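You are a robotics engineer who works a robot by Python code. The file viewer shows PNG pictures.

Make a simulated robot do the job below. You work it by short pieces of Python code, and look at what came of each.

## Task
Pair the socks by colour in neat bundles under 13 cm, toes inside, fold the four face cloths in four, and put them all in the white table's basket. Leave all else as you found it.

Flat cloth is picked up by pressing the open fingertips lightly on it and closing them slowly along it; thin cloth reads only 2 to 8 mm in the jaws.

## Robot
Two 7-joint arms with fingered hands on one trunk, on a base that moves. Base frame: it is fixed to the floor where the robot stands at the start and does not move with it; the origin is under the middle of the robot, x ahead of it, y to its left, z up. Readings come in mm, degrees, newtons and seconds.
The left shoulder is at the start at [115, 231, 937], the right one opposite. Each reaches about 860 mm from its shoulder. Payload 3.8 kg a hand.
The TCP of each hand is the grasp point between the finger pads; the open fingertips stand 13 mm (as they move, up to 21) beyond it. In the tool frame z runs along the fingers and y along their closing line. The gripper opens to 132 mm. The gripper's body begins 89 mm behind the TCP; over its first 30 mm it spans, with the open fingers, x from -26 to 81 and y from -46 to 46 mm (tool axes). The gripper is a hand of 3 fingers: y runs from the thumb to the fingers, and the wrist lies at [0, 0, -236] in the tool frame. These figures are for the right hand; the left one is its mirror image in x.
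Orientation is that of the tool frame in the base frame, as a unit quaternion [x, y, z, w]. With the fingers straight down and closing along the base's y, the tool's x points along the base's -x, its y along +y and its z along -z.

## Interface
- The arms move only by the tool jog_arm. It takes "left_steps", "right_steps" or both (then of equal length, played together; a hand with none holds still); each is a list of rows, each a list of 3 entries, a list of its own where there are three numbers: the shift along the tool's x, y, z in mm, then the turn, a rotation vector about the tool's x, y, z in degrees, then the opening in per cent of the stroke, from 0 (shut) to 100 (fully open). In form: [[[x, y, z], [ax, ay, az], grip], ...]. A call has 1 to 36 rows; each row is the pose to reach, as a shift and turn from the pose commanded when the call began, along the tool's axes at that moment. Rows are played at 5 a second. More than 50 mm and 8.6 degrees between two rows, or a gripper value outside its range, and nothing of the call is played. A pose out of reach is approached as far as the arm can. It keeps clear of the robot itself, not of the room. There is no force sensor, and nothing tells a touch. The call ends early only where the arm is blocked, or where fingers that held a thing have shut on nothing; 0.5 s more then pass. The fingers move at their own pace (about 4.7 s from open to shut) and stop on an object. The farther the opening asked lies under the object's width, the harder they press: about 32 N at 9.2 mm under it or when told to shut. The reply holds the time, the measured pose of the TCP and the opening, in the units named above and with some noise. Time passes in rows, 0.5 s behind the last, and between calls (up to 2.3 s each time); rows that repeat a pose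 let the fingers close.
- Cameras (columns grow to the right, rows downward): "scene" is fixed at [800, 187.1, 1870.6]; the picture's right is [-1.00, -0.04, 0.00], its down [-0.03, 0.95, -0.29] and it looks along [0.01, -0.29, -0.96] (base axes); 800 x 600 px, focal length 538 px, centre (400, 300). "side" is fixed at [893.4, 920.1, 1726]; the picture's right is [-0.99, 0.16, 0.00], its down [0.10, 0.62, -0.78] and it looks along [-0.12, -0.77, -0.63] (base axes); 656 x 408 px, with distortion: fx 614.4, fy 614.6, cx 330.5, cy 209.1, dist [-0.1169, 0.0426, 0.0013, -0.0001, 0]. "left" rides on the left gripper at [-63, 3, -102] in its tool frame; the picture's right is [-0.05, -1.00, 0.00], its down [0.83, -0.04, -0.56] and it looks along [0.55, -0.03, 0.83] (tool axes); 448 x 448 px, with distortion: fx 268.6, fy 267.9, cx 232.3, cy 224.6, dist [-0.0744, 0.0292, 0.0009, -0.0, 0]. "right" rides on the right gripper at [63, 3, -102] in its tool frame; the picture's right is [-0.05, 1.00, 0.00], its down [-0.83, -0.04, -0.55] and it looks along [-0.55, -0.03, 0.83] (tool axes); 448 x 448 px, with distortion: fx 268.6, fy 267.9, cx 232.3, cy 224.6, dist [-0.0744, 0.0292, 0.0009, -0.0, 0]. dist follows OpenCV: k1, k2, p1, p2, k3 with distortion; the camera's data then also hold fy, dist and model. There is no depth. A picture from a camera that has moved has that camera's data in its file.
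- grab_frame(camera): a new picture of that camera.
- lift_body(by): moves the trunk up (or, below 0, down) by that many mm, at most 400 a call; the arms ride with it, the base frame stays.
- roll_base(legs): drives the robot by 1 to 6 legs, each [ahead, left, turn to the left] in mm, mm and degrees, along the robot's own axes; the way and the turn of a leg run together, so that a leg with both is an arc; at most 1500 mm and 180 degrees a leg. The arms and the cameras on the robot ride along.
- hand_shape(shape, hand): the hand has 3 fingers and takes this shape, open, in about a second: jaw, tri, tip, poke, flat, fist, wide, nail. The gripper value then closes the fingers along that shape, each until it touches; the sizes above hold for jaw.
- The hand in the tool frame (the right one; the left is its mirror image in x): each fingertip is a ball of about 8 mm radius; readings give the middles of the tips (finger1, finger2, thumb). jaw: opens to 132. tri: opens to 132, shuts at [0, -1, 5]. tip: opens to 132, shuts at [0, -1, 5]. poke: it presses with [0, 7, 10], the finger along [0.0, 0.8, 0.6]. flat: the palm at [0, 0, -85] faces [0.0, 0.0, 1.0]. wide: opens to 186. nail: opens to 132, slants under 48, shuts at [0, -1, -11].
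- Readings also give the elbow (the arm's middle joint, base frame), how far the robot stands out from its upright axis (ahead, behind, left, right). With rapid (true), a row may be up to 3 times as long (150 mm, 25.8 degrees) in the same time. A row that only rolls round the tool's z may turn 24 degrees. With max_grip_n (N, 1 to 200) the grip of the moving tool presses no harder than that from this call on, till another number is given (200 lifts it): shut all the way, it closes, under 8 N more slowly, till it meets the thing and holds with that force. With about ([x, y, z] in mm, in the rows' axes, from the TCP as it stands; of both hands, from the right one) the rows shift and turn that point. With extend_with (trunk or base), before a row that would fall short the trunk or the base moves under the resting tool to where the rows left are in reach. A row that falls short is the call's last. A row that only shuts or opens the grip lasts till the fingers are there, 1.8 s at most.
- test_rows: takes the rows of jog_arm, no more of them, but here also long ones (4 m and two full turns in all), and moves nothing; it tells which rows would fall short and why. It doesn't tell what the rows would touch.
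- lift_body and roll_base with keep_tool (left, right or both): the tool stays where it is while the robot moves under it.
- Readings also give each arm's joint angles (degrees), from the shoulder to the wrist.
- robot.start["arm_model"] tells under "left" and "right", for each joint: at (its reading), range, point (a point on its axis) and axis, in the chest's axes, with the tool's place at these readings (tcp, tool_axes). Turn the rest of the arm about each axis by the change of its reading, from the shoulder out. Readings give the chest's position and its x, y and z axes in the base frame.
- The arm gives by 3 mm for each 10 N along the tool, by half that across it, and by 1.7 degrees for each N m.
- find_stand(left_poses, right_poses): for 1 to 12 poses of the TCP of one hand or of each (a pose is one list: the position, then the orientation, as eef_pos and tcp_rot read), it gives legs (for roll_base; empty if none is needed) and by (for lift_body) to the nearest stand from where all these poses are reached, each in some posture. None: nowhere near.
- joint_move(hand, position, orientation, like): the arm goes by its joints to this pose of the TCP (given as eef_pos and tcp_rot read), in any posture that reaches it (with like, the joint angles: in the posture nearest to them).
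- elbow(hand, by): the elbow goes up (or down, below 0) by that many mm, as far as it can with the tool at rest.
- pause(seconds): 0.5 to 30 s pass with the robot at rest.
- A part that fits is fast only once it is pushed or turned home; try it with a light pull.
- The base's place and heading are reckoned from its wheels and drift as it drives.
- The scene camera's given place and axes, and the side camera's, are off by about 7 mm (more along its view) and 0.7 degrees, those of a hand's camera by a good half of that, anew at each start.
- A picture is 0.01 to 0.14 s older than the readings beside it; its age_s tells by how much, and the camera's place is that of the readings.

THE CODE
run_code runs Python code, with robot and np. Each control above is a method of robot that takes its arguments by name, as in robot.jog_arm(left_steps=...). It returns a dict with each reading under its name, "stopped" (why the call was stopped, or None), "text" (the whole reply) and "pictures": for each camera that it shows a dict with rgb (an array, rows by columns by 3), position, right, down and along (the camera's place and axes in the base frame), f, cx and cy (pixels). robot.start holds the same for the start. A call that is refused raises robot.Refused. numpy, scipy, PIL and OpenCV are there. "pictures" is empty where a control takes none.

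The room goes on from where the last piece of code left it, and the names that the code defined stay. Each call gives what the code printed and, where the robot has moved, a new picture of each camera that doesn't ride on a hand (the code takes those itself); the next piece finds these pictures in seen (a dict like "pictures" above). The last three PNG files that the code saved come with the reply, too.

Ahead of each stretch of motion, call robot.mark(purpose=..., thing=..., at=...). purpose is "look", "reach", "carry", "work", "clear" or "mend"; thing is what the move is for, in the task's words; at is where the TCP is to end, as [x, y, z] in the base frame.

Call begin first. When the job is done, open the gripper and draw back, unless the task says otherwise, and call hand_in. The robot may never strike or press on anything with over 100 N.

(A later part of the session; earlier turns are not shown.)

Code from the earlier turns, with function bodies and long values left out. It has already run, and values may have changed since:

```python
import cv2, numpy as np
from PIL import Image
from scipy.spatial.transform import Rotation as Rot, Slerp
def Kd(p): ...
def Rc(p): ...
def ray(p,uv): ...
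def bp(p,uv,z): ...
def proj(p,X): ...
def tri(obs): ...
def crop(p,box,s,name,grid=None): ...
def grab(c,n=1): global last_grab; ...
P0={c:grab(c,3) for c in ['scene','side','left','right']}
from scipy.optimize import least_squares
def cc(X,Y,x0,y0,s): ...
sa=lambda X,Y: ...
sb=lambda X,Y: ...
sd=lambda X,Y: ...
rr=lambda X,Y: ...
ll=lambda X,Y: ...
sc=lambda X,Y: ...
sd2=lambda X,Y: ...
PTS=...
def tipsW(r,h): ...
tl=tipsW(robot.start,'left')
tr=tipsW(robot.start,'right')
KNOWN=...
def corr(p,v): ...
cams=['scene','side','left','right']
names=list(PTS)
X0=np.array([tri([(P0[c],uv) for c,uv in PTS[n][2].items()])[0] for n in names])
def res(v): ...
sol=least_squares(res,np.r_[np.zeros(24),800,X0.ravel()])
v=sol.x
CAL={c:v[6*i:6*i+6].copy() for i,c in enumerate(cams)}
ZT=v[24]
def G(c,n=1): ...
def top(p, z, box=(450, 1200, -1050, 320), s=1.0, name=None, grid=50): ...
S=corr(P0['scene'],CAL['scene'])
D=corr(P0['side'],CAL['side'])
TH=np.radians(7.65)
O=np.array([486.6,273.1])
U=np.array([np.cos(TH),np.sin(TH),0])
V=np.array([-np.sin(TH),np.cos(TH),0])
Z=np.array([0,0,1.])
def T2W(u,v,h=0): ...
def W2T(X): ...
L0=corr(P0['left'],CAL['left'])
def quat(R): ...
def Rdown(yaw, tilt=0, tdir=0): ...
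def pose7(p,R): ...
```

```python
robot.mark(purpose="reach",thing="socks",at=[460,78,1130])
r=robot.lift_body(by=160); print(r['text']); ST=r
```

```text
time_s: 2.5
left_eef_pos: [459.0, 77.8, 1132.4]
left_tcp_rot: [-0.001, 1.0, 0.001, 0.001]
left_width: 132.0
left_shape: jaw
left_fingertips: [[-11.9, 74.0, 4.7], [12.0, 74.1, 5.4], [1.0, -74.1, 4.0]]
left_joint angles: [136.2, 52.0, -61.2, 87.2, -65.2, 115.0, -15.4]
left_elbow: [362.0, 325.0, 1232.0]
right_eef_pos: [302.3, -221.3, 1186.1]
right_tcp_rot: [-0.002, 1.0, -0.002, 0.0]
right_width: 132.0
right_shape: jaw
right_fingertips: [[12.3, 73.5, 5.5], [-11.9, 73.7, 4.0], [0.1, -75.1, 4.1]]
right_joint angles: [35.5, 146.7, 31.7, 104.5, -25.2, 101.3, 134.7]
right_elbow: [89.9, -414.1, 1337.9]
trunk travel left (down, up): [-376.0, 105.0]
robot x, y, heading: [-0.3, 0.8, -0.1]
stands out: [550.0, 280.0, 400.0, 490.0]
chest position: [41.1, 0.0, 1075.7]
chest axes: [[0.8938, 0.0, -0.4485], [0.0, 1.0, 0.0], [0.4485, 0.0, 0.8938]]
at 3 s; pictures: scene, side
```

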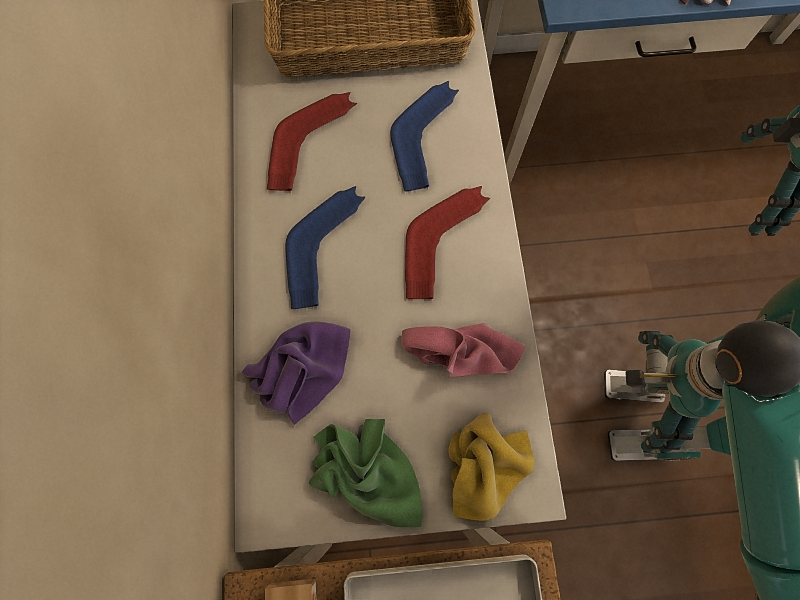

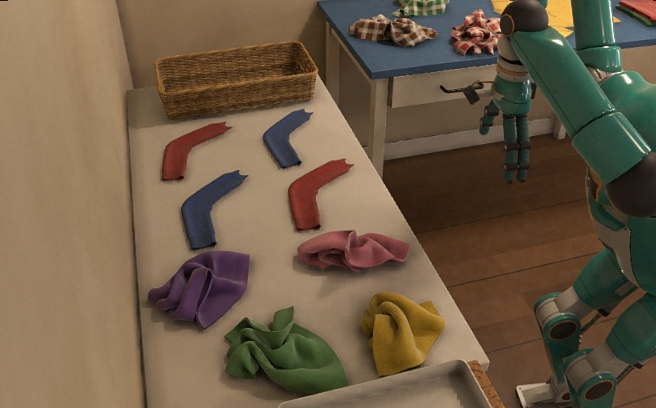

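```python
AM=robot.start['arm_model']
def rotm(a,t):
    K=np.array([[0,-a[2],a[1]],[a[2],0,-a[0]],[-a[1],a[0],0]]); return np.eye(3)+np.sin(t)*K+(1-np.cos(t))*K@K
MOD={h:dict(at=np.array(AM[h]['at']),rg=np.array(AM[h]['range']),pt=np.array(AM[h]['point']),ax=np.array(AM[h]['axis'])/np.linalg.norm(AM[h]['axis'],axis=1)[:,None],tcp=np.array(AM[h]['tcp']),R=np.array(AM[h]['tool_axes']).T) for h in ('left','right')}
def chest(r): return np.array(r['chest position']),np.array(r['chest axes']).T
def fk(h,q,ch):
    m=MOD[h]; R=ch[1].copy(); t=ch[0].copy(); pts=[];axs=[]
    for i in range(7):
        pts.append(R@m['pt'][i]+t); axs.append(R@m['ax'][i])
        Ri=rotm(m['ax'][i],np.radians(q[i]-m['at'][i]))
        t=t+R@(m['pt'][i]-Ri@m['pt'][i]); R=R@Ri
    return R@m['tcp']+t,R@m['R'],np.array(pts),np.array(axs)
for h in ('left','right'):
    p,R,pts,_=fk(h,ST[h+'_joint angles'],chest(ST)); print(p,ST[h+'_eef_pos'],np.round(quat(R),3).tolist(),pts[1],pts[3],pts[5])
def ik(h,p,R,q0,ch,it=60,center=0.0):
    m=MOD[h]; q=np.array(q0,float); mid=m['rg'].mean(1); half=(m['rg'][:,1]-m['rg'][:,0])/2
    for k in range(it):
        pp,RR,pts,axs=fk(h,q,ch)
        e=np.r_[p-pp,200*Rot.from_matrix(R@RR.T).as_rotvec()]
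        J=np.vstack([np.cross(axs,pp-pts).T,200*axs.T])
        x=(q-mid)/half
        w=np.ones(7)
        for _ in range(2):
            Jw=J*w; Ji=Jw.T@np.linalg.inv(Jw@Jw.T+25*np.eye(6)); dq=w*(Ji@e)
            if center and k<it-8: dq+= (np.eye(7)-np.linalg.pinv(J)@J)@(-center*x**5)
            hit=((q>=m['rg'][:,1]-.01)&(dq>0))|((q<=m['rg'][:,0]+.01)&(dq<0))
            if not hit.any(): break
            w[hit]=0
        dq=np.degrees(dq); s=np.abs(dq).max()
        if s>15: dq*=15/s
        q=np.clip(q+dq,m['rg'][:,0],m['rg'][:,1])
        if not center and np.linalg.norm(e)<.3: break
    pp,RR,pts,axs=fk(h,q,ch)
    return q,np.linalg.norm(np.r_[p-pp,200*Rot.from_matrix(R@RR.T).as_rotvec()]),pts
def chest_at(u,v,yaw=7.65,r=None):
    c=np.array([41.1,0,1075.7]);Rz=Rot.from_euler('z',yaw,degrees=True).as_matrix()
    b=T2W(u,v);b[2]=0
    return b+Rz@c,Rz@np.array([[0.8938,0,-0.4485],[0,1,0],[0.4485,0,0.8938]]).T
ch=chest_at(-170,-720)
for h in ('left','right'):
  print(h)
  for u in (50,150,250,350,450,500):
    row=[]
    for v in (-400,-560,-720,-880,-1100):
        q,e,pts=ik(h,T2W(u,v,5),Rdown(7.65),[60,40,-30 if h=='left' else 30,90,-60 if h=='left' else -25,90,0 if h=='left' else 130],ch,center=.3)
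        row.append(f"{e:4.0f} q4={q[3]:4.0f} q6={q[5]:4.0f} q7={q[6]:4.0f}")
    print(u,' | '.join(row))
print(W2T([[1091,-410,800],[960,-620,800],[1012,-140,800],[925,-370,800]]))
```

```text
[ 459.3   77.9 1132.7] [459.0, 77.8, 1132.4] [-0.001, 1.0, 0.0, 0.001] [  86.6  232.5 1090.4] [ 362.6  325.5 1231.9] [ 458.9   77.8 1369. ]
[ 302.9 -221.  1186.2] [302.3, -221.3, 1186.1] [-0.001, 1.0, -0.001, 0.0] [  71.2 -241.8 1064.7] [  90.5 -413.5 1338.5] [ 302.8 -220.3 1422.5]
left
50   34 q4= 144 q6=  66 q7= -36 |   93 q4= 144 q6= 115 q7=  11 |    0 q4= 139 q6=  75 q7=  47 |    0 q4= 107 q6=  74 q7=  38 |   77 q4=  46 q6=  66 q7=  13
150    0 q4= 141 q6=  75 q7= -31 |    0 q4= 144 q6=  84 q7=   6 |    0 q4= 126 q6=  75 q7=  24 |    0 q4=  96 q6=  75 q7=  20 |   50 q4=  35 q6=  68 q7=  -2
250    0 q4= 123 q6=  77 q7= -38 |    0 q4= 124 q6=  77 q7= -11 |    0 q4= 109 q6=  75 q7=   3 |    0 q4=  79 q6=  76 q7=   1 |  122 q4=  24 q6=  82 q7= -15
350    0 q4= 100 q6=  77 q7= -48 |    0 q4= 101 q6=  77 q7= -27 |    0 q4=  86 q6=  77 q7= -17 |    0 q4=  50 q6=  80 q7= -22 |  146 q4=  17 q6=  83 q7= -25
450    0 q4=  70 q6=  79 q7= -63 |    0 q4=  71 q6=  78 q7= -45 |    0 q4=  52 q6=  80 q7= -39 |   37 q4=   8 q6=  84 q7= -49 |  185 q4=   8 q6=  80 q7= -35
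500    0 q4=  48 q6=  81 q7= -73 |    0 q4=  49 q6=  81 q7= -57 |    7 q4=   5 q6=  85 q7= -66 |   79 q4=   5 q6=  84 q7= -53 |  223 q4=   5 q6=  81 q7= -38
right
50   66 q4=  56 q6=  96 q7= 172 |   83 q4= 110 q6= 115 q7= 172 |   87 q4= 144 q6= 115 q7= 172 |   49 q4= 144 q6=  47 q7= 172 |   14 q4= 144 q6=  65 q7= 131
150    0 q4=  40 q6=  69 q7= 172 |   43 q4=  92 q6= 115 q7= 172 |   52 q4= 124 q6= 115 q7= 172 |   15 q4= 142 q6= 115 q7= 172 |    0 q4= 133 q6=  74 q7= 135
250   70 q4=  19 q6=  85 q7= 159 |    0 q4=  78 q6= 111 q7= 172 |    7 q4= 107 q6= 115 q7= 172 |    0 q4= 124 q6=  81 q7= 169 |    0 q4= 118 q6=  76 q7= 130
350   90 q4=   3 q6=  82 q7= 144 |    0 q4=  50 q6=  78 q7= 158 |    0 q4=  86 q6=  74 q7= 163 |    0 q4= 101 q6=  77 q7= 153 |    0 q4=  96 q6=  78 q7= 122
450  144 q4=  17 q6=  83 q7= 145 |   40 q4=  17 q6=  86 q7= 135 |    0 q4=  52 q6=  79 q7= 140 |    0 q4=  71 q6=  78 q7= 135 |    0 q4=  66 q6=  79 q7= 109
500  176 q4=   4 q6=  79 q7= 135 |   80 q4=   4 q6=  83 q7= 126 |    7 q4=   4 q6=  85 q7= 114 |    0 q4=  49 q6=  81 q7= 123 |    0 q4=  41 q6=  82 q7=  97
[[ 508.1 -757.5    5.9]
 [ 350.3 -948.2    5.9]
 [ 465.7 -479.4    5.9]
 [ 348.9 -695.7    5.9]]
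at 3 s; pictures: none, as the robot has not moved
```

```python
D=G('side',2); S=G('scene',2); L0=G('left')
crop(D,(480,0,656,408),2.6,'a.png',20)
Image.fromarray(L0['rgb']).resize((896,896)).save('b.png')
def onY(p,uv,y):
    r=ray(p,uv)[0];o=p['position'];return o+r*(y-o[1])/r[1]
for n,uv,y in [('Lknee',(543,360),100),('Lknee',(546,345),100),('Rknee',(535,315),-100),('Rthigh',(575,280),-100),('Rthigh',(592,250),-100),('belly',(590,205),0),('belly',(595,235),0)]:
    print(n,onY(D,uv,y))
```

```text
Lknee [233.7 100.  518.8]
Lknee [241. 100. 578.]
Rknee [ 151.5 -100.   443.4]
Rthigh [  65.4 -100.   567.4]
Rthigh [  47.6 -100.   673.8]
belly [177.5   0.  915.6]
belly [137.6   0.  824.1]
at 3 s; pictures: a.png, b.png
```

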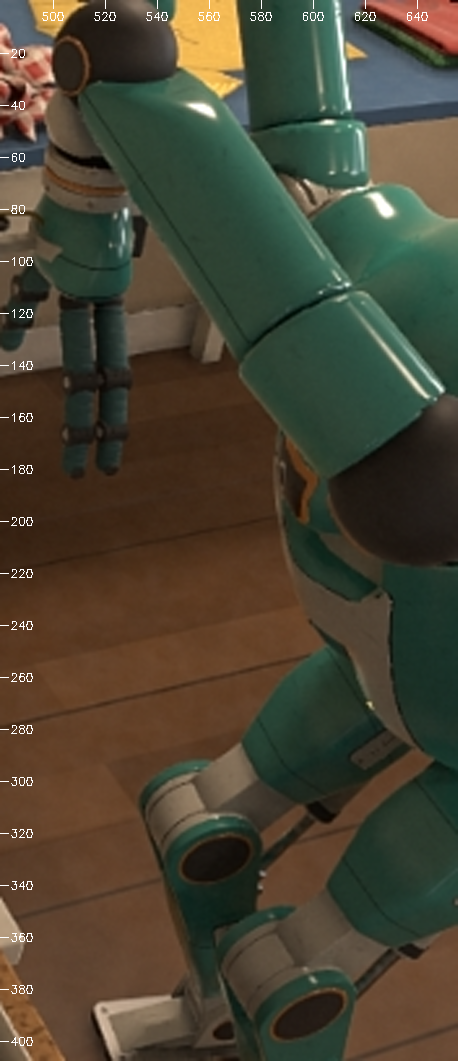

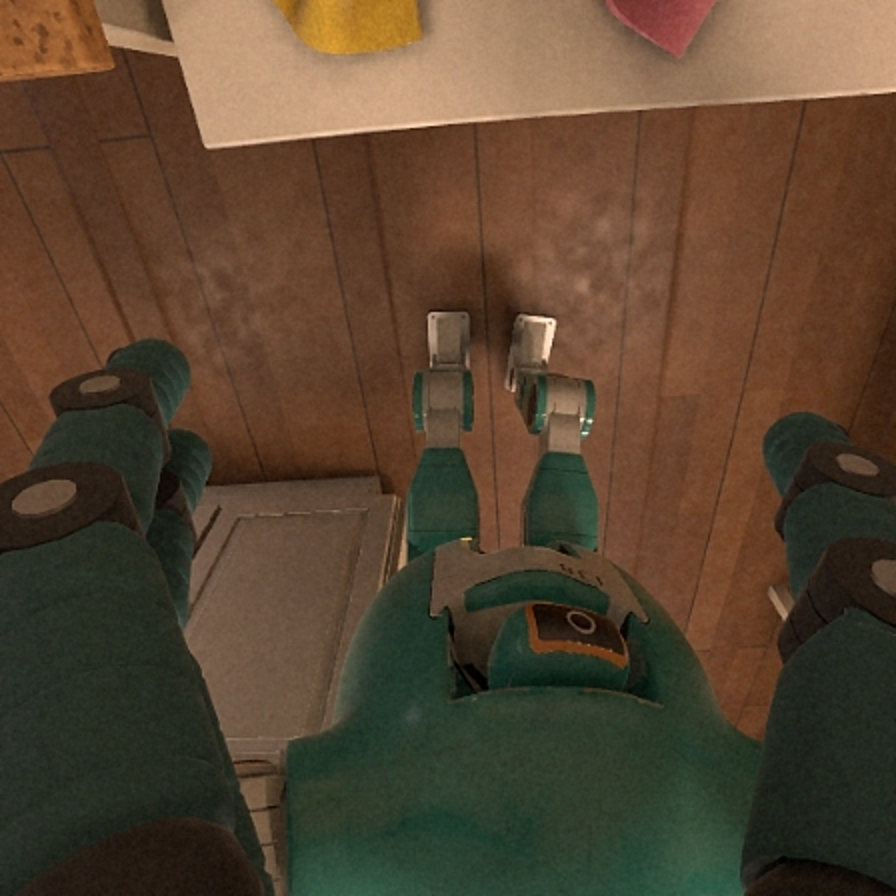

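```python
def leg_to(u,v,yaw,r):
    x,y,hd=r['robot x, y, heading']; d=T2W(u,v)[:2]-np.array([x,y]); dt=yaw-hd
    a=np.radians(hd+dt/2); k=np.sinc(np.radians(dt)/2/np.pi)
    return [float((np.cos(a)*d[0]+np.sin(a)*d[1])/k),float((-np.sin(a)*d[0]+np.cos(a)*d[1])/k),float(dt)]
lg=leg_to(-185,-745,7.65,ST); print(lg,T2W(-185,-745))
robot.mark(purpose="reach",thing="blue socks",at=[847,-352,1132])
r=robot.roll_base(legs=[lg]); print(r['text']); ST=r
```

```text
[369.823270900635, -516.5403950311226, 7.75] [ 402.4 -489.9  794.1]
time_s: 7.8
left_eef_pos: [845.6, -359.5, 1134.0]
left_tcp_rot: [-0.063, 0.998, 0.001, 0.003]
left_width: 132.0
left_shape: jaw
left_fingertips: [[-11.9, 74.0, 4.7], [12.0, 74.1, 5.4], [1.0, -74.1, 4.0]]
left_joint angles: [136.4, 52.0, -61.2, 87.2, -65.2, 115.1, -15.4]
left_elbow: [718.9, -126.1, 1232.8]
right_eef_pos: [727.1, -675.3, 1187.0]
right_tcp_rot: [-0.064, 0.998, -0.002, 0.001]
right_width: 132.0
right_shape: jaw
right_fingertips: [[12.3, 73.5, 5.5], [-11.9, 73.7, 4.0], [0.1, -75.1, 4.1]]
right_joint angles: [35.6, 146.7, 31.7, 104.4, -25.1, 101.4, 134.7]
right_elbow: [541.1, -893.1, 1338.0]
trunk travel left (down, up): [-376.0, 105.0]
robot x, y, heading: [398.1, -496.8, 7.1]
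stands out: [550.0, 280.0, 400.0, 490.0]
chest position: [440.8, -488.9, 1075.5]
chest axes: [[0.887, 0.1114, -0.4481], [-0.1247, 0.9922, -0.0002], [0.4446, 0.056, 0.894]]
at 8 s; pictures: scene, side
```

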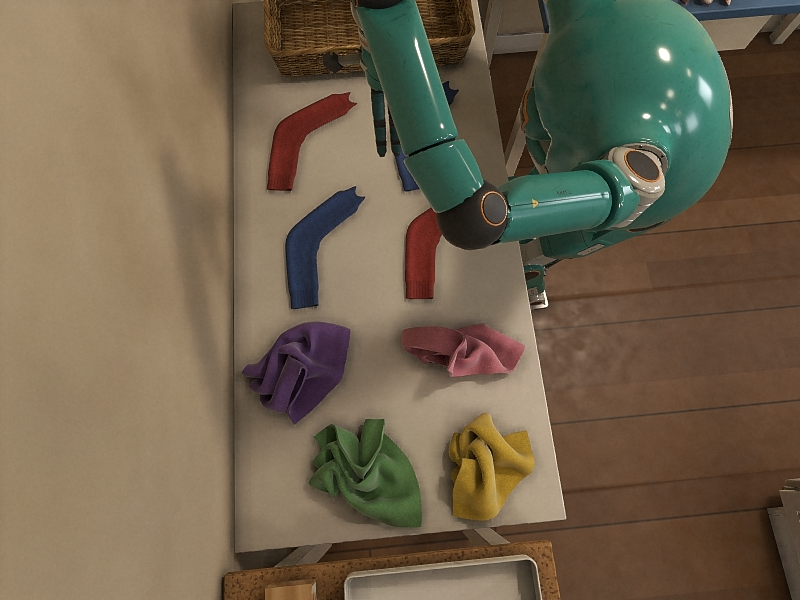

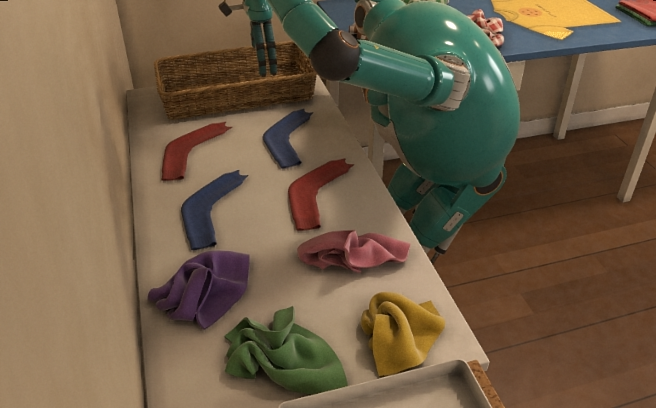

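```python
L1=grab('left',2); R1=grab('right',2)
Image.fromarray(np.hstack([cv2.resize(L1['rgb'],None,fx=1.6,fy=1.6,interpolation=cv2.INTER_CUBIC),cv2.resize(R1['rgb'],None,fx=1.6,fy=1.6,interpolation=cv2.INTER_CUBIC)])).save('a.png')
box=(500,1200,-1000,100)
a=top(corr(L1,CAL['left']),ZT+4,box,1.0,'b.png'); b=top(corr(R1,CAL['right']),ZT+4,box,1.0,'c.png')
```

```text
at 8 s; pictures: a.png, b.png, c.png
```

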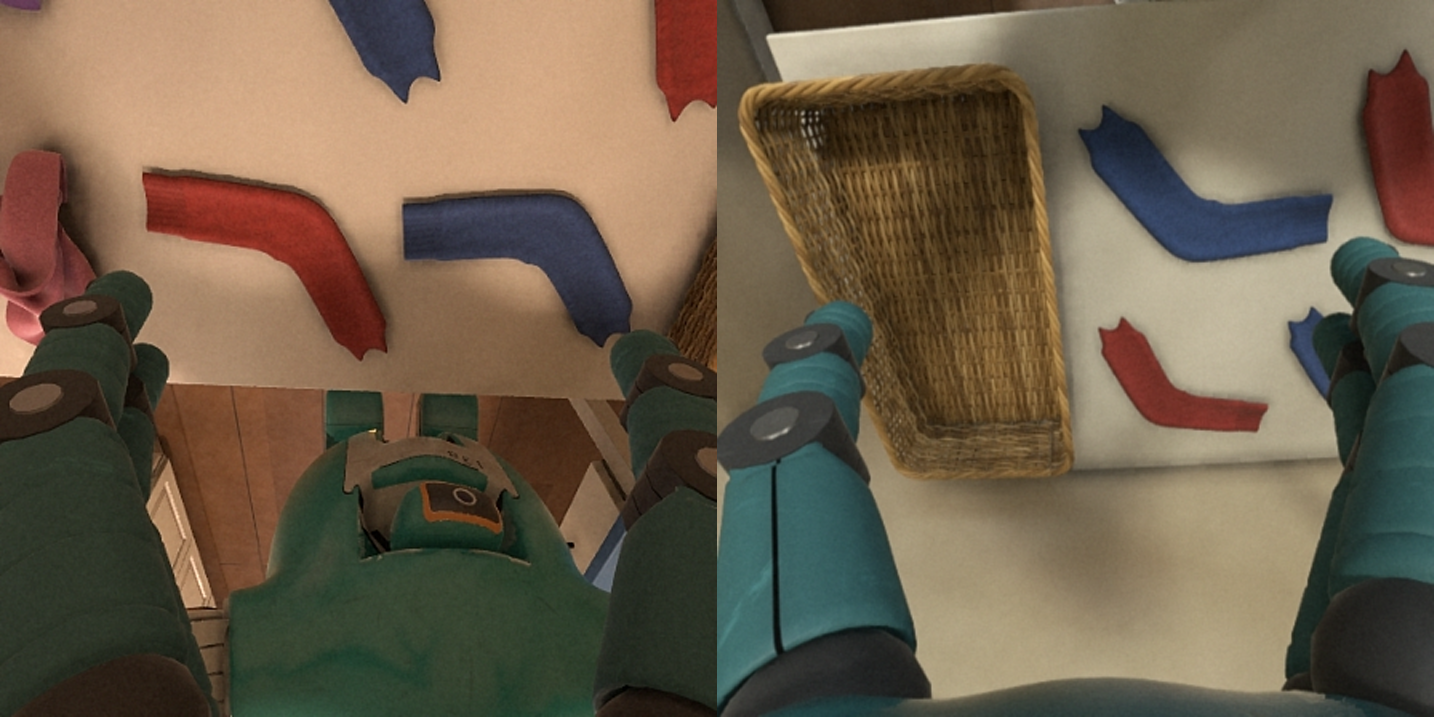

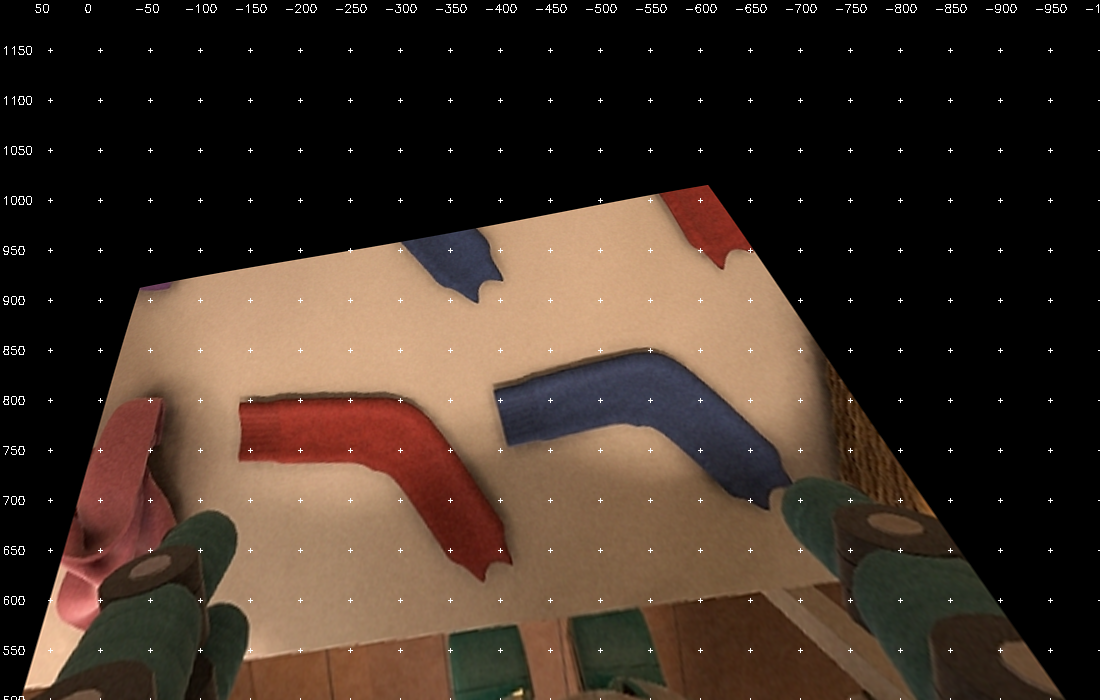

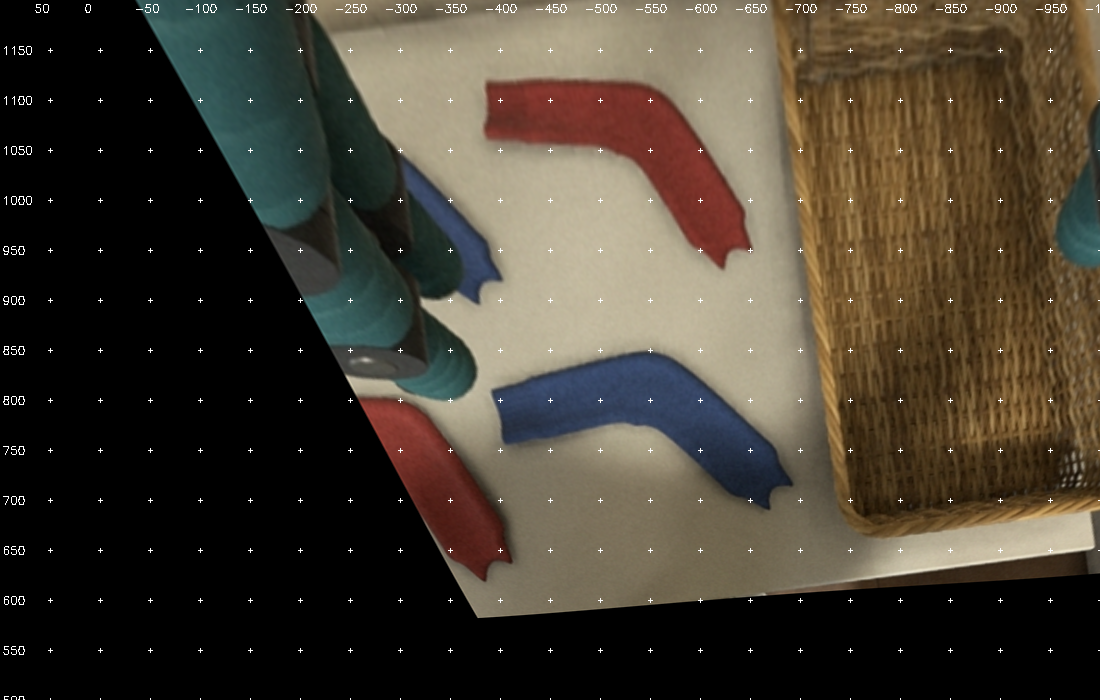

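```python
from scipy.interpolate import CubicHermiteSpline, PchipInterpolator
DRIFT=np.array([-3.,3.,0])
def G(c,n=1):
    q=corr(grab(c,n),CAL[c])
    if c in('scene','side'): q['position']=q['position']+DRIFT
    return q
CMD={}; GR={'left':132.,'right':132.}; TIPLOG=[]
def meas(h,r=None):
    r=r or ST; return np.array(r[h+'_eef_pos'],float),Rot.from_quat(r[h+'_tcp_rot']).as_matrix()
def sync(*hs):
    for h in hs or ('left','right'): CMD[h]=meas(h)
sync()
def traj(h,keys,start=None):
    # keys: (rows,pos,R,grip mm); None keeps the last
    p,R=CMD[h] if start is None else start[:2]; g=GR[h] if start is None else start[2]
    T=[0];Ps=[p];Rs=[R];Gs=[g]
    for n,pp,RR,gg in keys:
        T.append(T[-1]+n);Ps.append(Ps[-1] if pp is None else np.array(pp,float));Rs.append(Rs[-1] if RR is None else RR);Gs.append(Gs[-1] if gg is None else gg)
    T=np.array(T,float);Ps=np.array(Ps); t=np.arange(1,T[-1]+1)
    def herm(Y):
        d=PchipInterpolator(T,Y).derivative()(T); d[0]=.5*(Y[1]-Y[0])/(T[1]-T[0]); d[-1]=.25*(Y[-1]-Y[-2])/(T[-1]-T[-2])
        return CubicHermiteSpline(T,Y,d)(t)
    pos=herm(Ps); gs=np.interp(t,T,Gs)
    rot=Slerp(T,Rot.from_matrix(np.array(Rs)))(t).as_matrix()
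    return [(pos[i],rot[i],float(gs[i])) for i in range(len(t))]
def torows(h,L):
    p0,R0=CMD[h]
    return [[[float(x) for x in R0.T@(p-p0)],[float(x) for x in Rot.from_matrix(R0.T@R).as_rotvec(degrees=True)],float(np.clip(g/1.32,0,100))] for p,R,g in L]
def steps(h,L):
    A=[CMD[h]+(0,)]+list(L)
    return max(np.linalg.norm(b[0]-a[0]) for a,b in zip(A,A[1:])),max(np.degrees(Rot.from_matrix(a[1].T@b[1]).magnitude()) for a,b in zip(A,A[1:]))
def pad(d):
    n=max(len(v) for v in d.values()); return {h:list(v)+[v[-1]]*(n-len(v)) for h,v in d.items()},n
def sim(h,L,r=None):
    r=r or ST; q=np.array(r[h+'_joint angles']); ch=chest(r); Q=[];E=[];EL=[]
    for p,R,g in L:
        q,e,pts=ik(h,p,R,q,ch,it=14,center=.15); Q.append(q);E.append(e);EL.append(pts[3])
    Q=np.array(Q);EL=np.array(EL)
    print(h,'sim err %.1f@%d'%(max(E),np.argmax(E)),'qmin',Q.min(0).round(),'qmax',Q.max(0).round(),'elbow zmin %.0f'%EL[:,2].min())
def test(left=None,right=None):
    d,n=pad({h:v for h,v in (('left',left),('right',right)) if v})
    for h in d: print(h,n,'rows, max step %.1f mm %.1f deg'%steps(h,d[h])); sim(h,d[h])
    idx=list(range(n)) if n<=36 else sorted(set(np.linspace(0,n-1,36).round().astype(int)))
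    try: print(robot.test_rows(**{h+'_steps':torows(h,[d[h][i] for i in idx]) for h in d})['text'])
    except robot.Refused as e: print('refused',e)
def report():
    for h in ('left','right'):
        p,R=meas(h); print(h,'T',W2T(p),'W',p,'err',p-CMD[h][0],'rot %.1f'%np.degrees(Rot.from_matrix(R.T@CMD[h][1]).magnitude()),'w',ST[h+'_width'],'tips',ST[h+'_fingertips'],'q',np.round(ST[h+'_joint angles']),'elb',ST[h+'_elbow'])
    print('t',ST['time_s'],'chest',ST['chest position'])
def play(left=None,right=None,quiet=False,**kw):
    global ST
    d,n=pad({h:v for h,v in (('left',left),('right',right)) if v})
    lim=3 if kw.get('rapid') else 1
    for h in d:
        a,b=steps(h,d[h]); assert a<=49.9*lim and b<=8.55*lim,(h,a,b)
    k=int(np.ceil(n/36)); cuts=[0,n] if k==1 else list(range(0,n,36))+[n]
    for i,j in zip(cuts,cuts[1:]):
        r=robot.jog_arm(**{h+'_steps':torows(h,d[h][i:j]) for h in d},**kw); ST=r
        for h in d:
            CMD[h]=d[h][j-1][:2]; GR[h]=d[h][j-1][2]; TIPLOG.append((h,r[h+'_shape'],r[h+'_width'],r[h+'_fingertips']))
        if r['stopped'] or 'short' in r['text']:
            print('STOPPED',r['stopped'],'\n',r['text']); report(); sync(*d); raise RuntimeError('stopped')
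    if not quiet: report()
    return r
def az(a): return np.array([np.cos(np.radians(a)),np.sin(np.radians(a)),0])
def W(x,y,h): return np.array([x,y,ZT+h],float)
def mark(p,t,at): robot.mark(purpose=p,thing=t,at=[float(round(x)) for x in at])
S0=corr(P0['scene'],CAL['scene']); S0['position']=S0['position']+DRIFT
top(S0,ZT+7,(650,1150,-720,-80),2.0,'a.png');
gl=W(1011,-139,0); gr=W(934,-365,0)
Lt=traj('left',[(13,gl+70*Z,Rdown(98),82)]); Rt=traj('right',[(13,gr+70*Z,Rdown(45),82)])
test(Lt,Rt)
test(traj('left',[(13,gl+70*Z,Rdown(98),82),(4,gl+10*Z,None,None)]),traj('right',[(13,gr+70*Z,Rdown(45),82),(4,gr+10*Z,None,None)]))
```

```text
left 13 rows, max step 38.9 mm 7.0 deg
left sim err 0.0@12 qmin [117.  56. -92.  61. -75.  83. -13.] qmax [142.  64. -71.  90. -62. 109.  27.] elbow zmin 1129
right 13 rows, max step 49.7 mm 2.9 deg
right sim err 301.0@12 qmin [-56. 145.  38.  90. -83.  71. 135.] qmax [ 29. 147.  98. 107. -27.  99. 149.] elbow zmin 1170
right hand would fall short: row 5, 6, 7, 8, 9, 10, 11, 12, 13 (row 5: joint 2 at its end (1 is at the shoulder); short by 34.0 mm and 2.0 degrees; another posture of the arm reaches the last pose; with extend_with the robot looks for a place from which the rows are in reach)
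left fingertips at the last pose, as now bent (base frame): [[936.0, -138.0, 859.0], [939.0, -162.0, 859.0], [1085.0, -129.0, 860.0]]
right fingertips at the last pose, as now bent (base frame): [[873.0, -321.0, 859.0], [890.0, -304.0, 859.0], [987.0, -418.0, 860.0]]
left 17 rows, max step 37.9 mm 7.0 deg
left sim err 0.0@12 qmin [110.  56. -92.  60. -78.  78. -13.] qmax [142.  64. -71.  89. -62. 109.  27.] elbow zmin 1096
right 17 rows, max step 49.3 mm 2.9 deg
right sim err 324.5@16 qmin [-52. 146.  39.  90. -84.  61. 135.] qmax [ 29. 147.  83. 105. -27.  99. 145.] elbow zmin 1177
right hand would fall short: row 5, 6, 7, 8, 9, 10, 11, 12, 13, 14, 15, 16, 17 (row 5: joint 2 at its end (1 is at the shoulder); short by 46.0 mm and 3.0 degrees; another posture of the arm reaches the last pose; with extend_with the robot looks for a place from which the rows are in reach)
left fingertips at the last pose, as now bent (base frame): [[936.0, -138.0, 799.0], [939.0, -162.0, 799.0], [1085.0, -129.0, 800.0]]
right fingertips at the last pose, as now bent (base frame): [[873.0, -321.0, 799.0], [890.0, -304.0, 799.0], [987.0, -418.0, 800.0]]
at 8 s; pictures: scene, side, a.png
```

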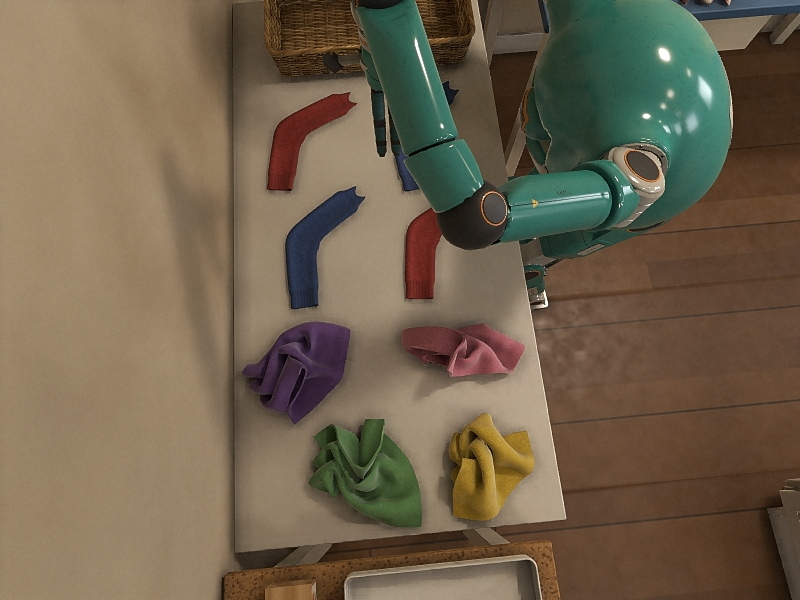

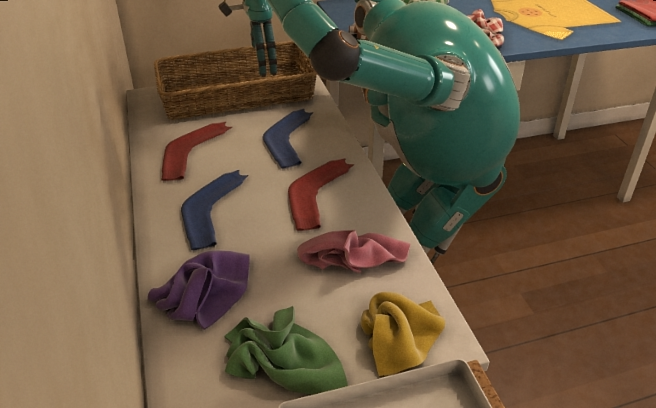

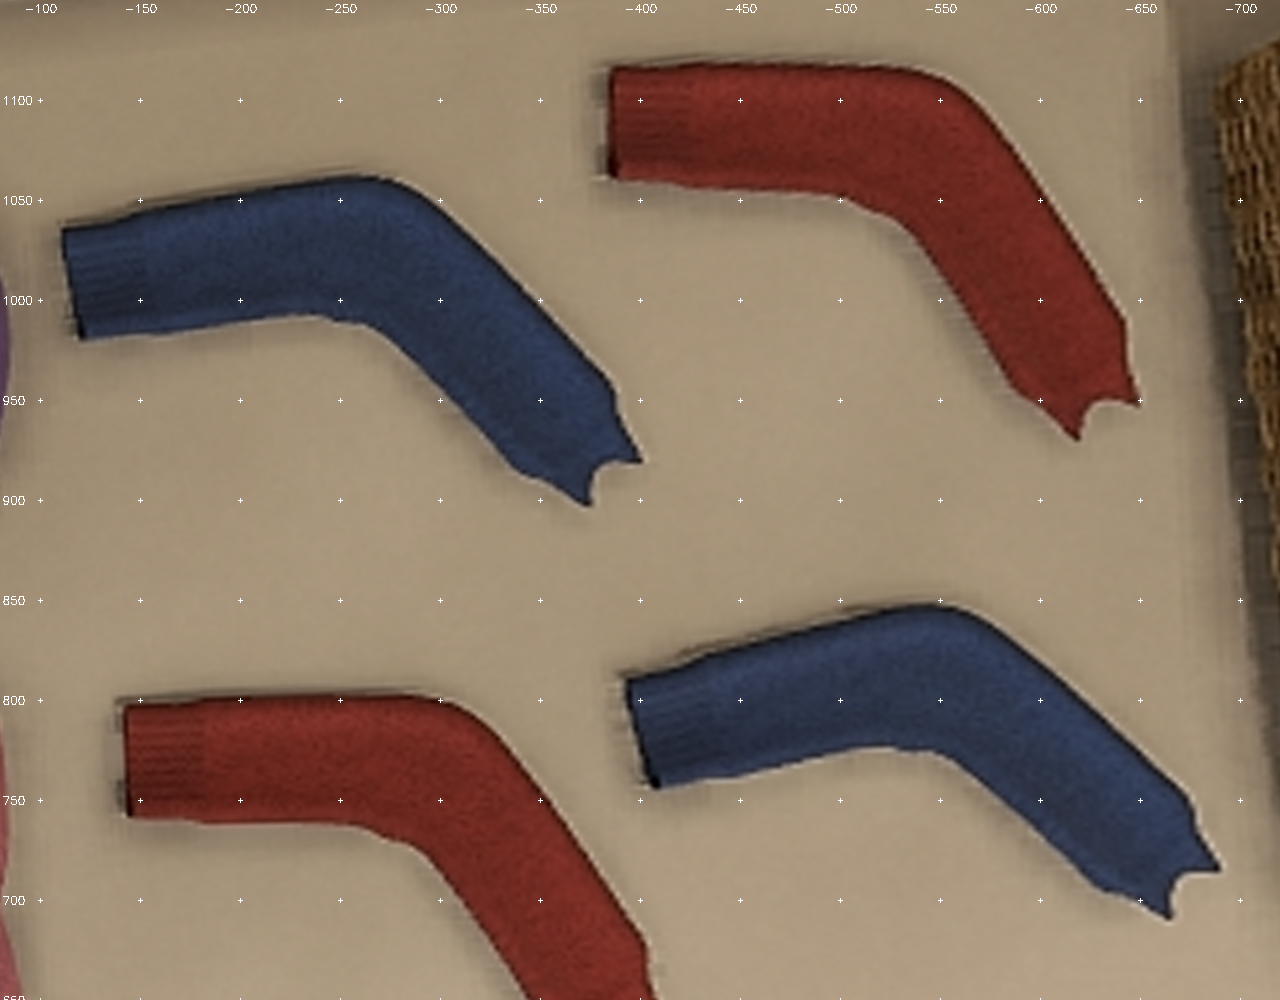

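```python
ch=chest(ST)
tgt=gr+95*Z
for q0 in ([117,60,-80,70,-70,85,110],[90,50,-60,70,-70,85,110],[60,40,-30,70,-60,85,110]):
    q,e,pts=ik('right',tgt,Rdown(45),q0,ch,center=.2); print(q,e,pts[3])
    qa=np.array(ST['right_joint angles'])
    for s_ in np.linspace(0,1,7):
        p,R,pts,_=fk('right',qa+(q-qa)*s_,ch); print('   ',W2T(p),W2T(pts[3]),W2T(pts[5]))
    if q0[0]==117: qR=q
```

```text
[129.   27.2 -90.4  68.4 -72.3  82.4 118.7] 4.1340330662082044e-13 [ 823.8 -641.4 1155.8]
    [ 112.5 -972.2  393. ] [ -101.4 -1163.    544.3] [ 112.3 -971.8  629.3]
    [  171.8 -1062.2   392.9] [  -98.5 -1250.8   463.3] [  138.3 -1144.4   611.9]
    [  244.9 -1095.3   333. ] [  -42.8 -1290.1   372.9] [  210.6 -1233.8   521.4]
    [  320.3 -1035.9   252.1] [   49.3 -1270.2   307.6] [  315.6 -1198.6   423.4]
    [ 362.5 -908.4  182.6] [  144.2 -1194.6   288.3] [  397.8 -1055.3   364.3]
    [ 362.7 -777.7  128.7] [  206.1 -1080.2   313.4] [ 411.4 -864.7  342.9]
    [ 358.5 -692.    95. ] [ 212.4 -951.2  361.8] [ 358.5 -692.   331.3]
[128.6  27.2 -89.7  68.4 -72.9  82.9 118.8] 3.4949047493335964e-13 [ 824.3 -641.8 1153.8]
    [ 112.5 -972.2  393. ] [ -101.4 -1163.    544.3] [ 112.3 -971.8  629.3]
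    [  171.7 -1062.4   392.9] [  -98.4 -1250.7   463.4] [  138.2 -1144.1   612.1]
    [  244.8 -1096.    332.9] [  -42.9 -1290.1   372.9] [  210.2 -1233.7   521.9]
    [  320.2 -1037.3   251.9] [   49.  -1270.3   307.3] [  315.1 -1199.2   424. ]
    [ 362.8 -910.2  182.3] [  143.9 -1195.    287.5] [  397.6 -1056.5   364.6]
    [ 363.3 -779.   128.6] [  206.1 -1080.8   311.8] [ 411.6 -865.7  343. ]
    [ 358.5 -692.    95. ] [ 212.9 -951.7  359.7] [ 358.5 -692.   331.3]
[128.1  27.2 -88.9  68.4 -73.6  83.3 119. ] 4.851485625338657e-13 [ 824.9 -642.2 1151.7]
    [ 112.5 -972.2  393. ] [ -101.4 -1163.    544.3] [ 112.3 -971.8  629.3]
    [  171.7 -1062.7   392.9] [  -98.3 -1250.7   463.5] [  138.1 -1143.8   612.3]
    [  244.6 -1096.8   332.9] [  -43.  -1290.1   372.9] [  209.8 -1233.6   522.4]
    [  320.1 -1038.8   251.6] [   48.7 -1270.5   307. ] [  314.5 -1199.8   424.5]
    [ 363.1 -912.1  181.9] [  143.6 -1195.4   286.5] [  397.3 -1057.7   364.9]
    [ 363.9 -780.4  128.4] [  206.  -1081.3   310.2] [ 411.8 -866.8  343.1]
    [ 358.5 -692.    95. ] [ 213.4 -952.2  357.6] [ 358.5 -692.   331.3]
at 8 s; pictures: none, as the robot has not moved
```

```python
mark('reach','blue sock',gl+85*Z)
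play(left=traj('left',[(13,gl+85*Z,Rdown(98),78)]))
mark('reach','blue sock',tgt)
r=robot.joint_move(hand='right',position=[float(x) for x in tgt],orientation=[float(x) for x in quat(Rdown(45))],like=[float(x) for x in qR]); ST=r; print(r['stopped'])
CMD['right']=(tgt,Rdown(45)); report()
L2=grab('left',2); R2=grab('right',2)
def two(a,b,name='a.png',s=1.6):
    Image.fromarray(np.hstack([cv2.resize(x['rgb'],None,fx=s,fy=s,interpolation=cv2.INTER_CUBIC) for x in (a,b)])).save(name)
two(L2,R2)
box=(850,1100,-450,-80)
top(corr(L2,CAL['left']),ZT+7,box,2.5,'b.png'); top(corr(R2,CAL['right']),ZT+7,box,2.5,'c.png');
```

```text
left T [ 465.4 -478.3   83.8] W [1011.5 -139.   877.9] err [ 0.5  0.  -1.2] rot 0.4 w 76.4 tips [[-11.6, 46.6, 5.0], [11.6, 46.3, 5.3], [-0.1, -48.2, 3.4]] q [118.  59. -91.  61. -75.  84.  27.] elb [721.0, -69.0, 1134.9]
right T [ 112.5 -972.2  392.9] W [ 727.5 -675.5 1187. ] err [ 0.4 -0.2  0. ] rot 0.0 w 132.0 tips [[12.3, 73.5, 5.5], [-11.9, 73.7, 4.0], [0.1, -75.1, 4.1]] q [ 36. 147.  32. 104. -25. 101. 135.] elb [541.0, -893.2, 1339.0]
t 10.7 chest [441.0, -489.2, 1075.8]
None
left T [ 464.9 -478.7   84.4] W [1011.1 -139.5  878.5] err [ 0.1 -0.5 -0.6] rot 0.3 w 76.6 tips [[-12.1, 47.2, 5.3], [12.5, 47.4, 5.9], [-0.1, -48.2, 3.4]] q [118.  59. -91.  61. -75.  84.  27.] elb [721.0, -67.9, 1135.2]
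right T [ 359.1 -691.9   94.9] W [ 934.6 -364.8  889. ] err [ 0.6  0.2 -0.1] rot 0.3 w 132.0 tips [[12.3, 73.5, 5.5], [-11.9, 73.7, 4.0], [0.1, -75.1, 4.1]] q [128.  27. -90.  68. -73.  83. 119.] elb [823.9, -641.1, 1153.1]
t 15.6 chest [441.1, -489.1, 1075.4]
at 16 s; pictures: scene, side, a.png, b.png, c.png
```

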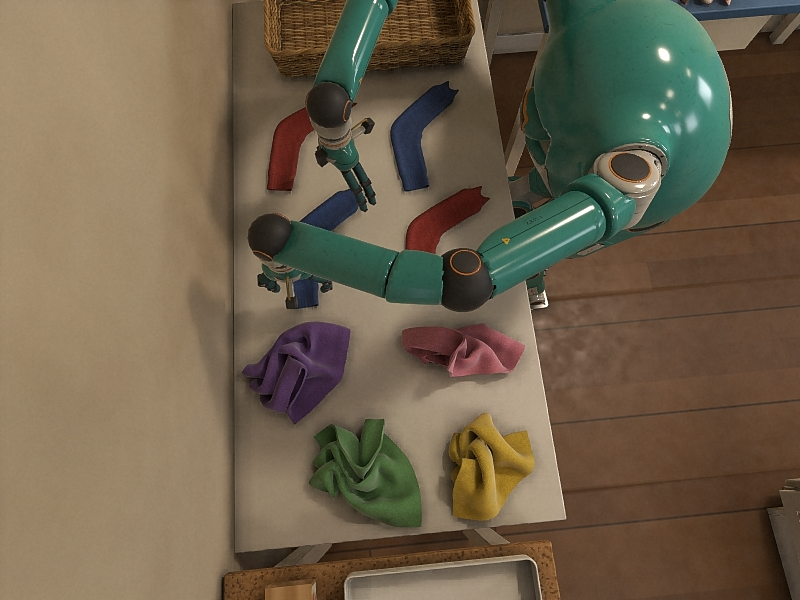

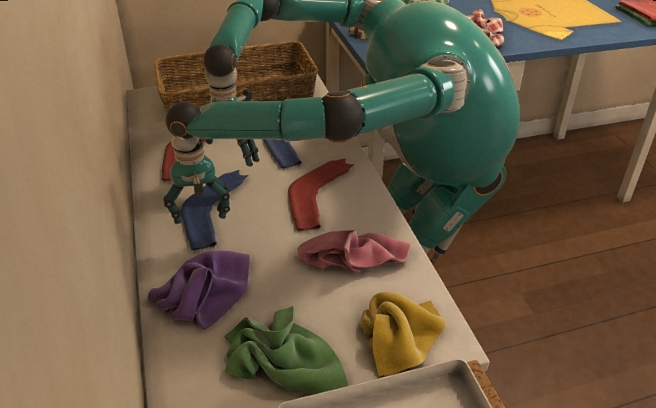

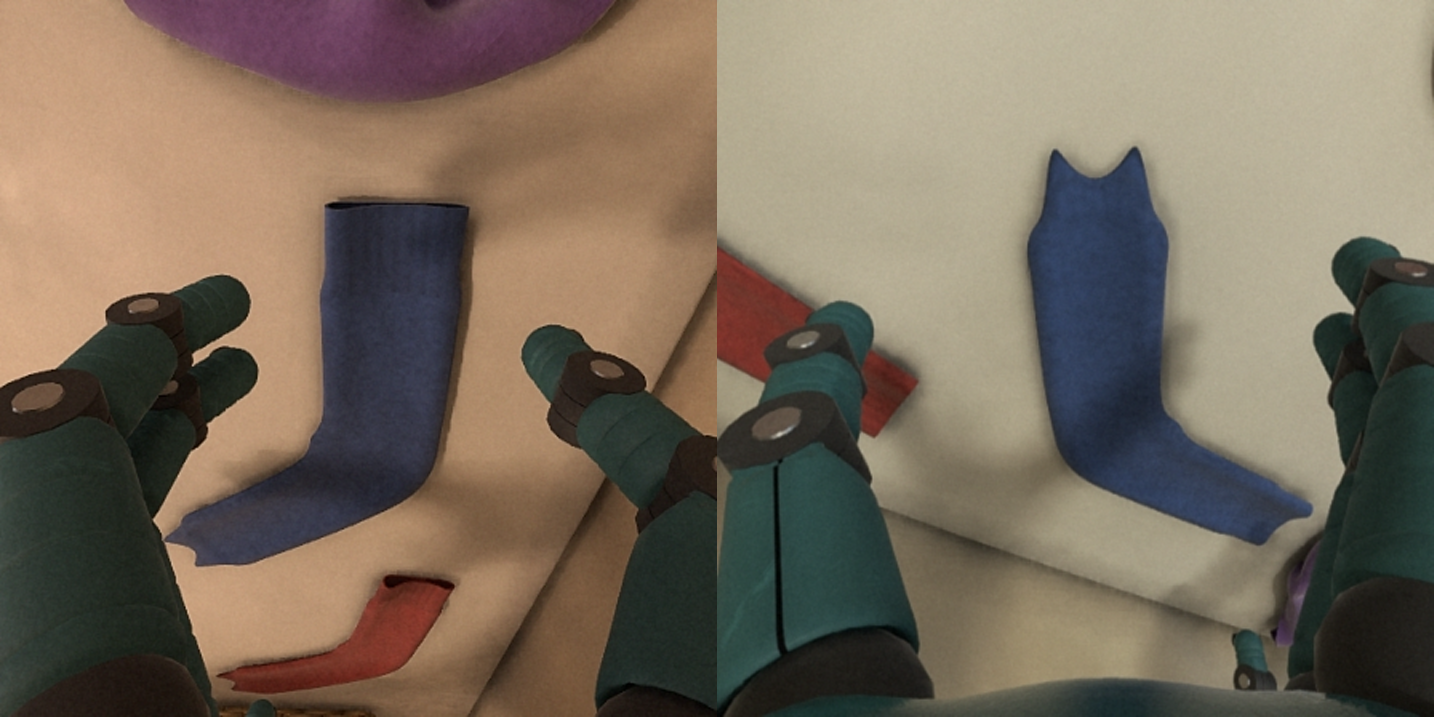

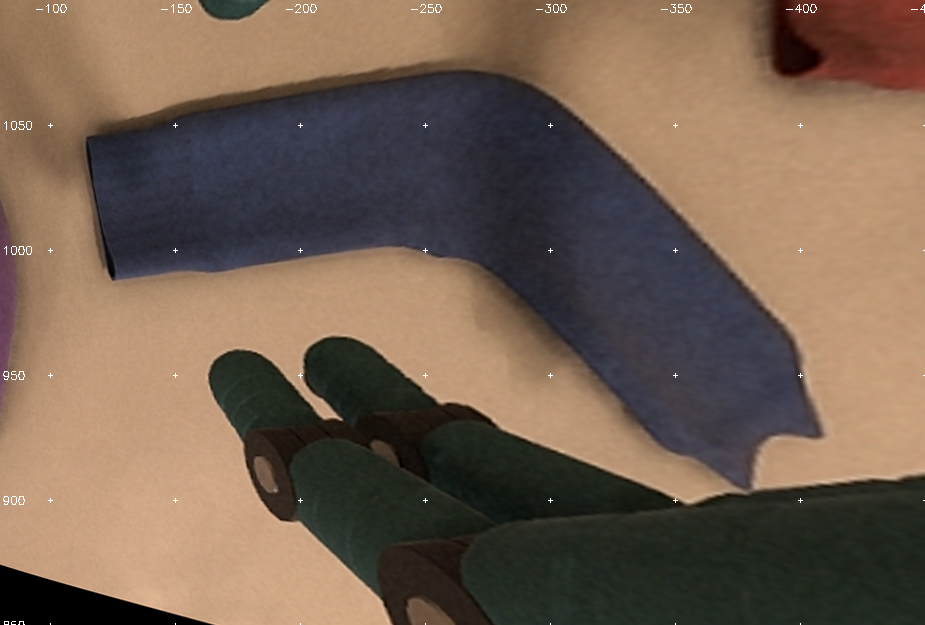

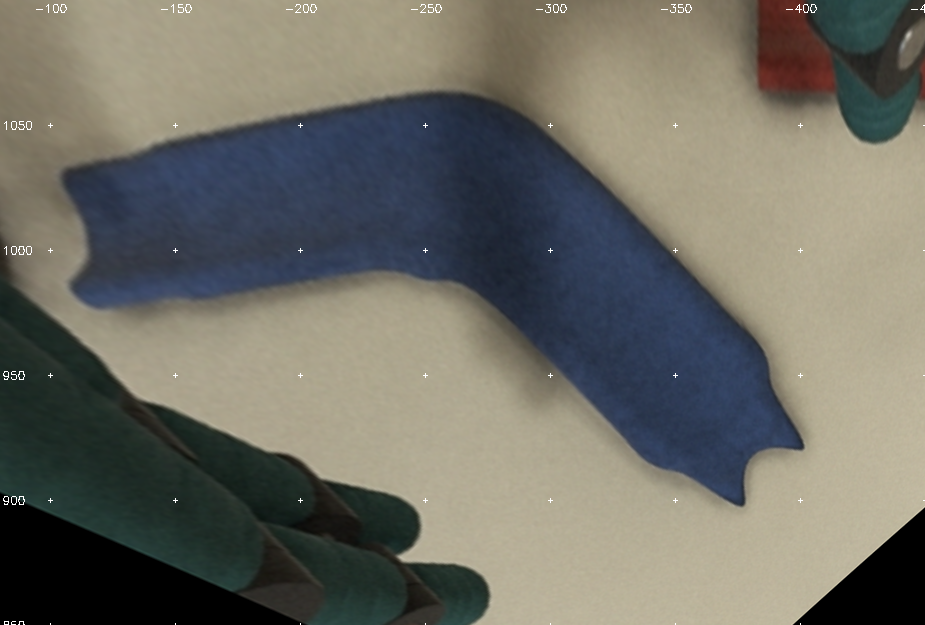

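```python
def drawtips(p,h,r,s=3,box=(0,120,448,300)):
    x0,y0,x1,y1=box
    im=cv2.resize(p['rgb'][y0:y1,x0:x1],None,fx=s,fy=s,interpolation=cv2.INTER_CUBIC); im=np.clip(im.astype(float)*1.5,0,255).astype(np.uint8)
    for X in tipsW(r,h):
        d=X-p['position']; d/=np.linalg.norm(d); a=np.cross(d,[0.3,.2,1]); a/=np.linalg.norm(a); b=np.cross(d,a)
        t=np.linspace(0,2*np.pi,24,endpoint=False)
        for uv in proj(p,X+8*(np.outer(np.cos(t),a)+np.outer(np.sin(t),b))):
            cv2.circle(im,(int((uv[0]-x0+.5)*s),int((uv[1]-y0+.5)*s)),1,(255,0,255),-1)
    return im
Image.fromarray(np.vstack([drawtips(corr(L2,CAL['left']),'left',ST),drawtips(corr(R2,CAL['right']),'right',ST)])).save('a.png')
for h,p in (('left',L2),('right',R2)):
    pp,R=meas(h); print(R.T@(p['position']-pp), np.round(Rc(p)@R,3).tolist())
```

```text
[ -63.4    2.4 -102.1] [[-0.053, -0.999, -0.001], [0.831, -0.044, -0.555], [0.554, -0.03, 0.832]]
[  62.7    2.7 -101.9] [[-0.05, 0.999, 0.0], [-0.832, -0.042, -0.554], [-0.553, -0.028, 0.833]]
at 16 s; pictures: a.png
```

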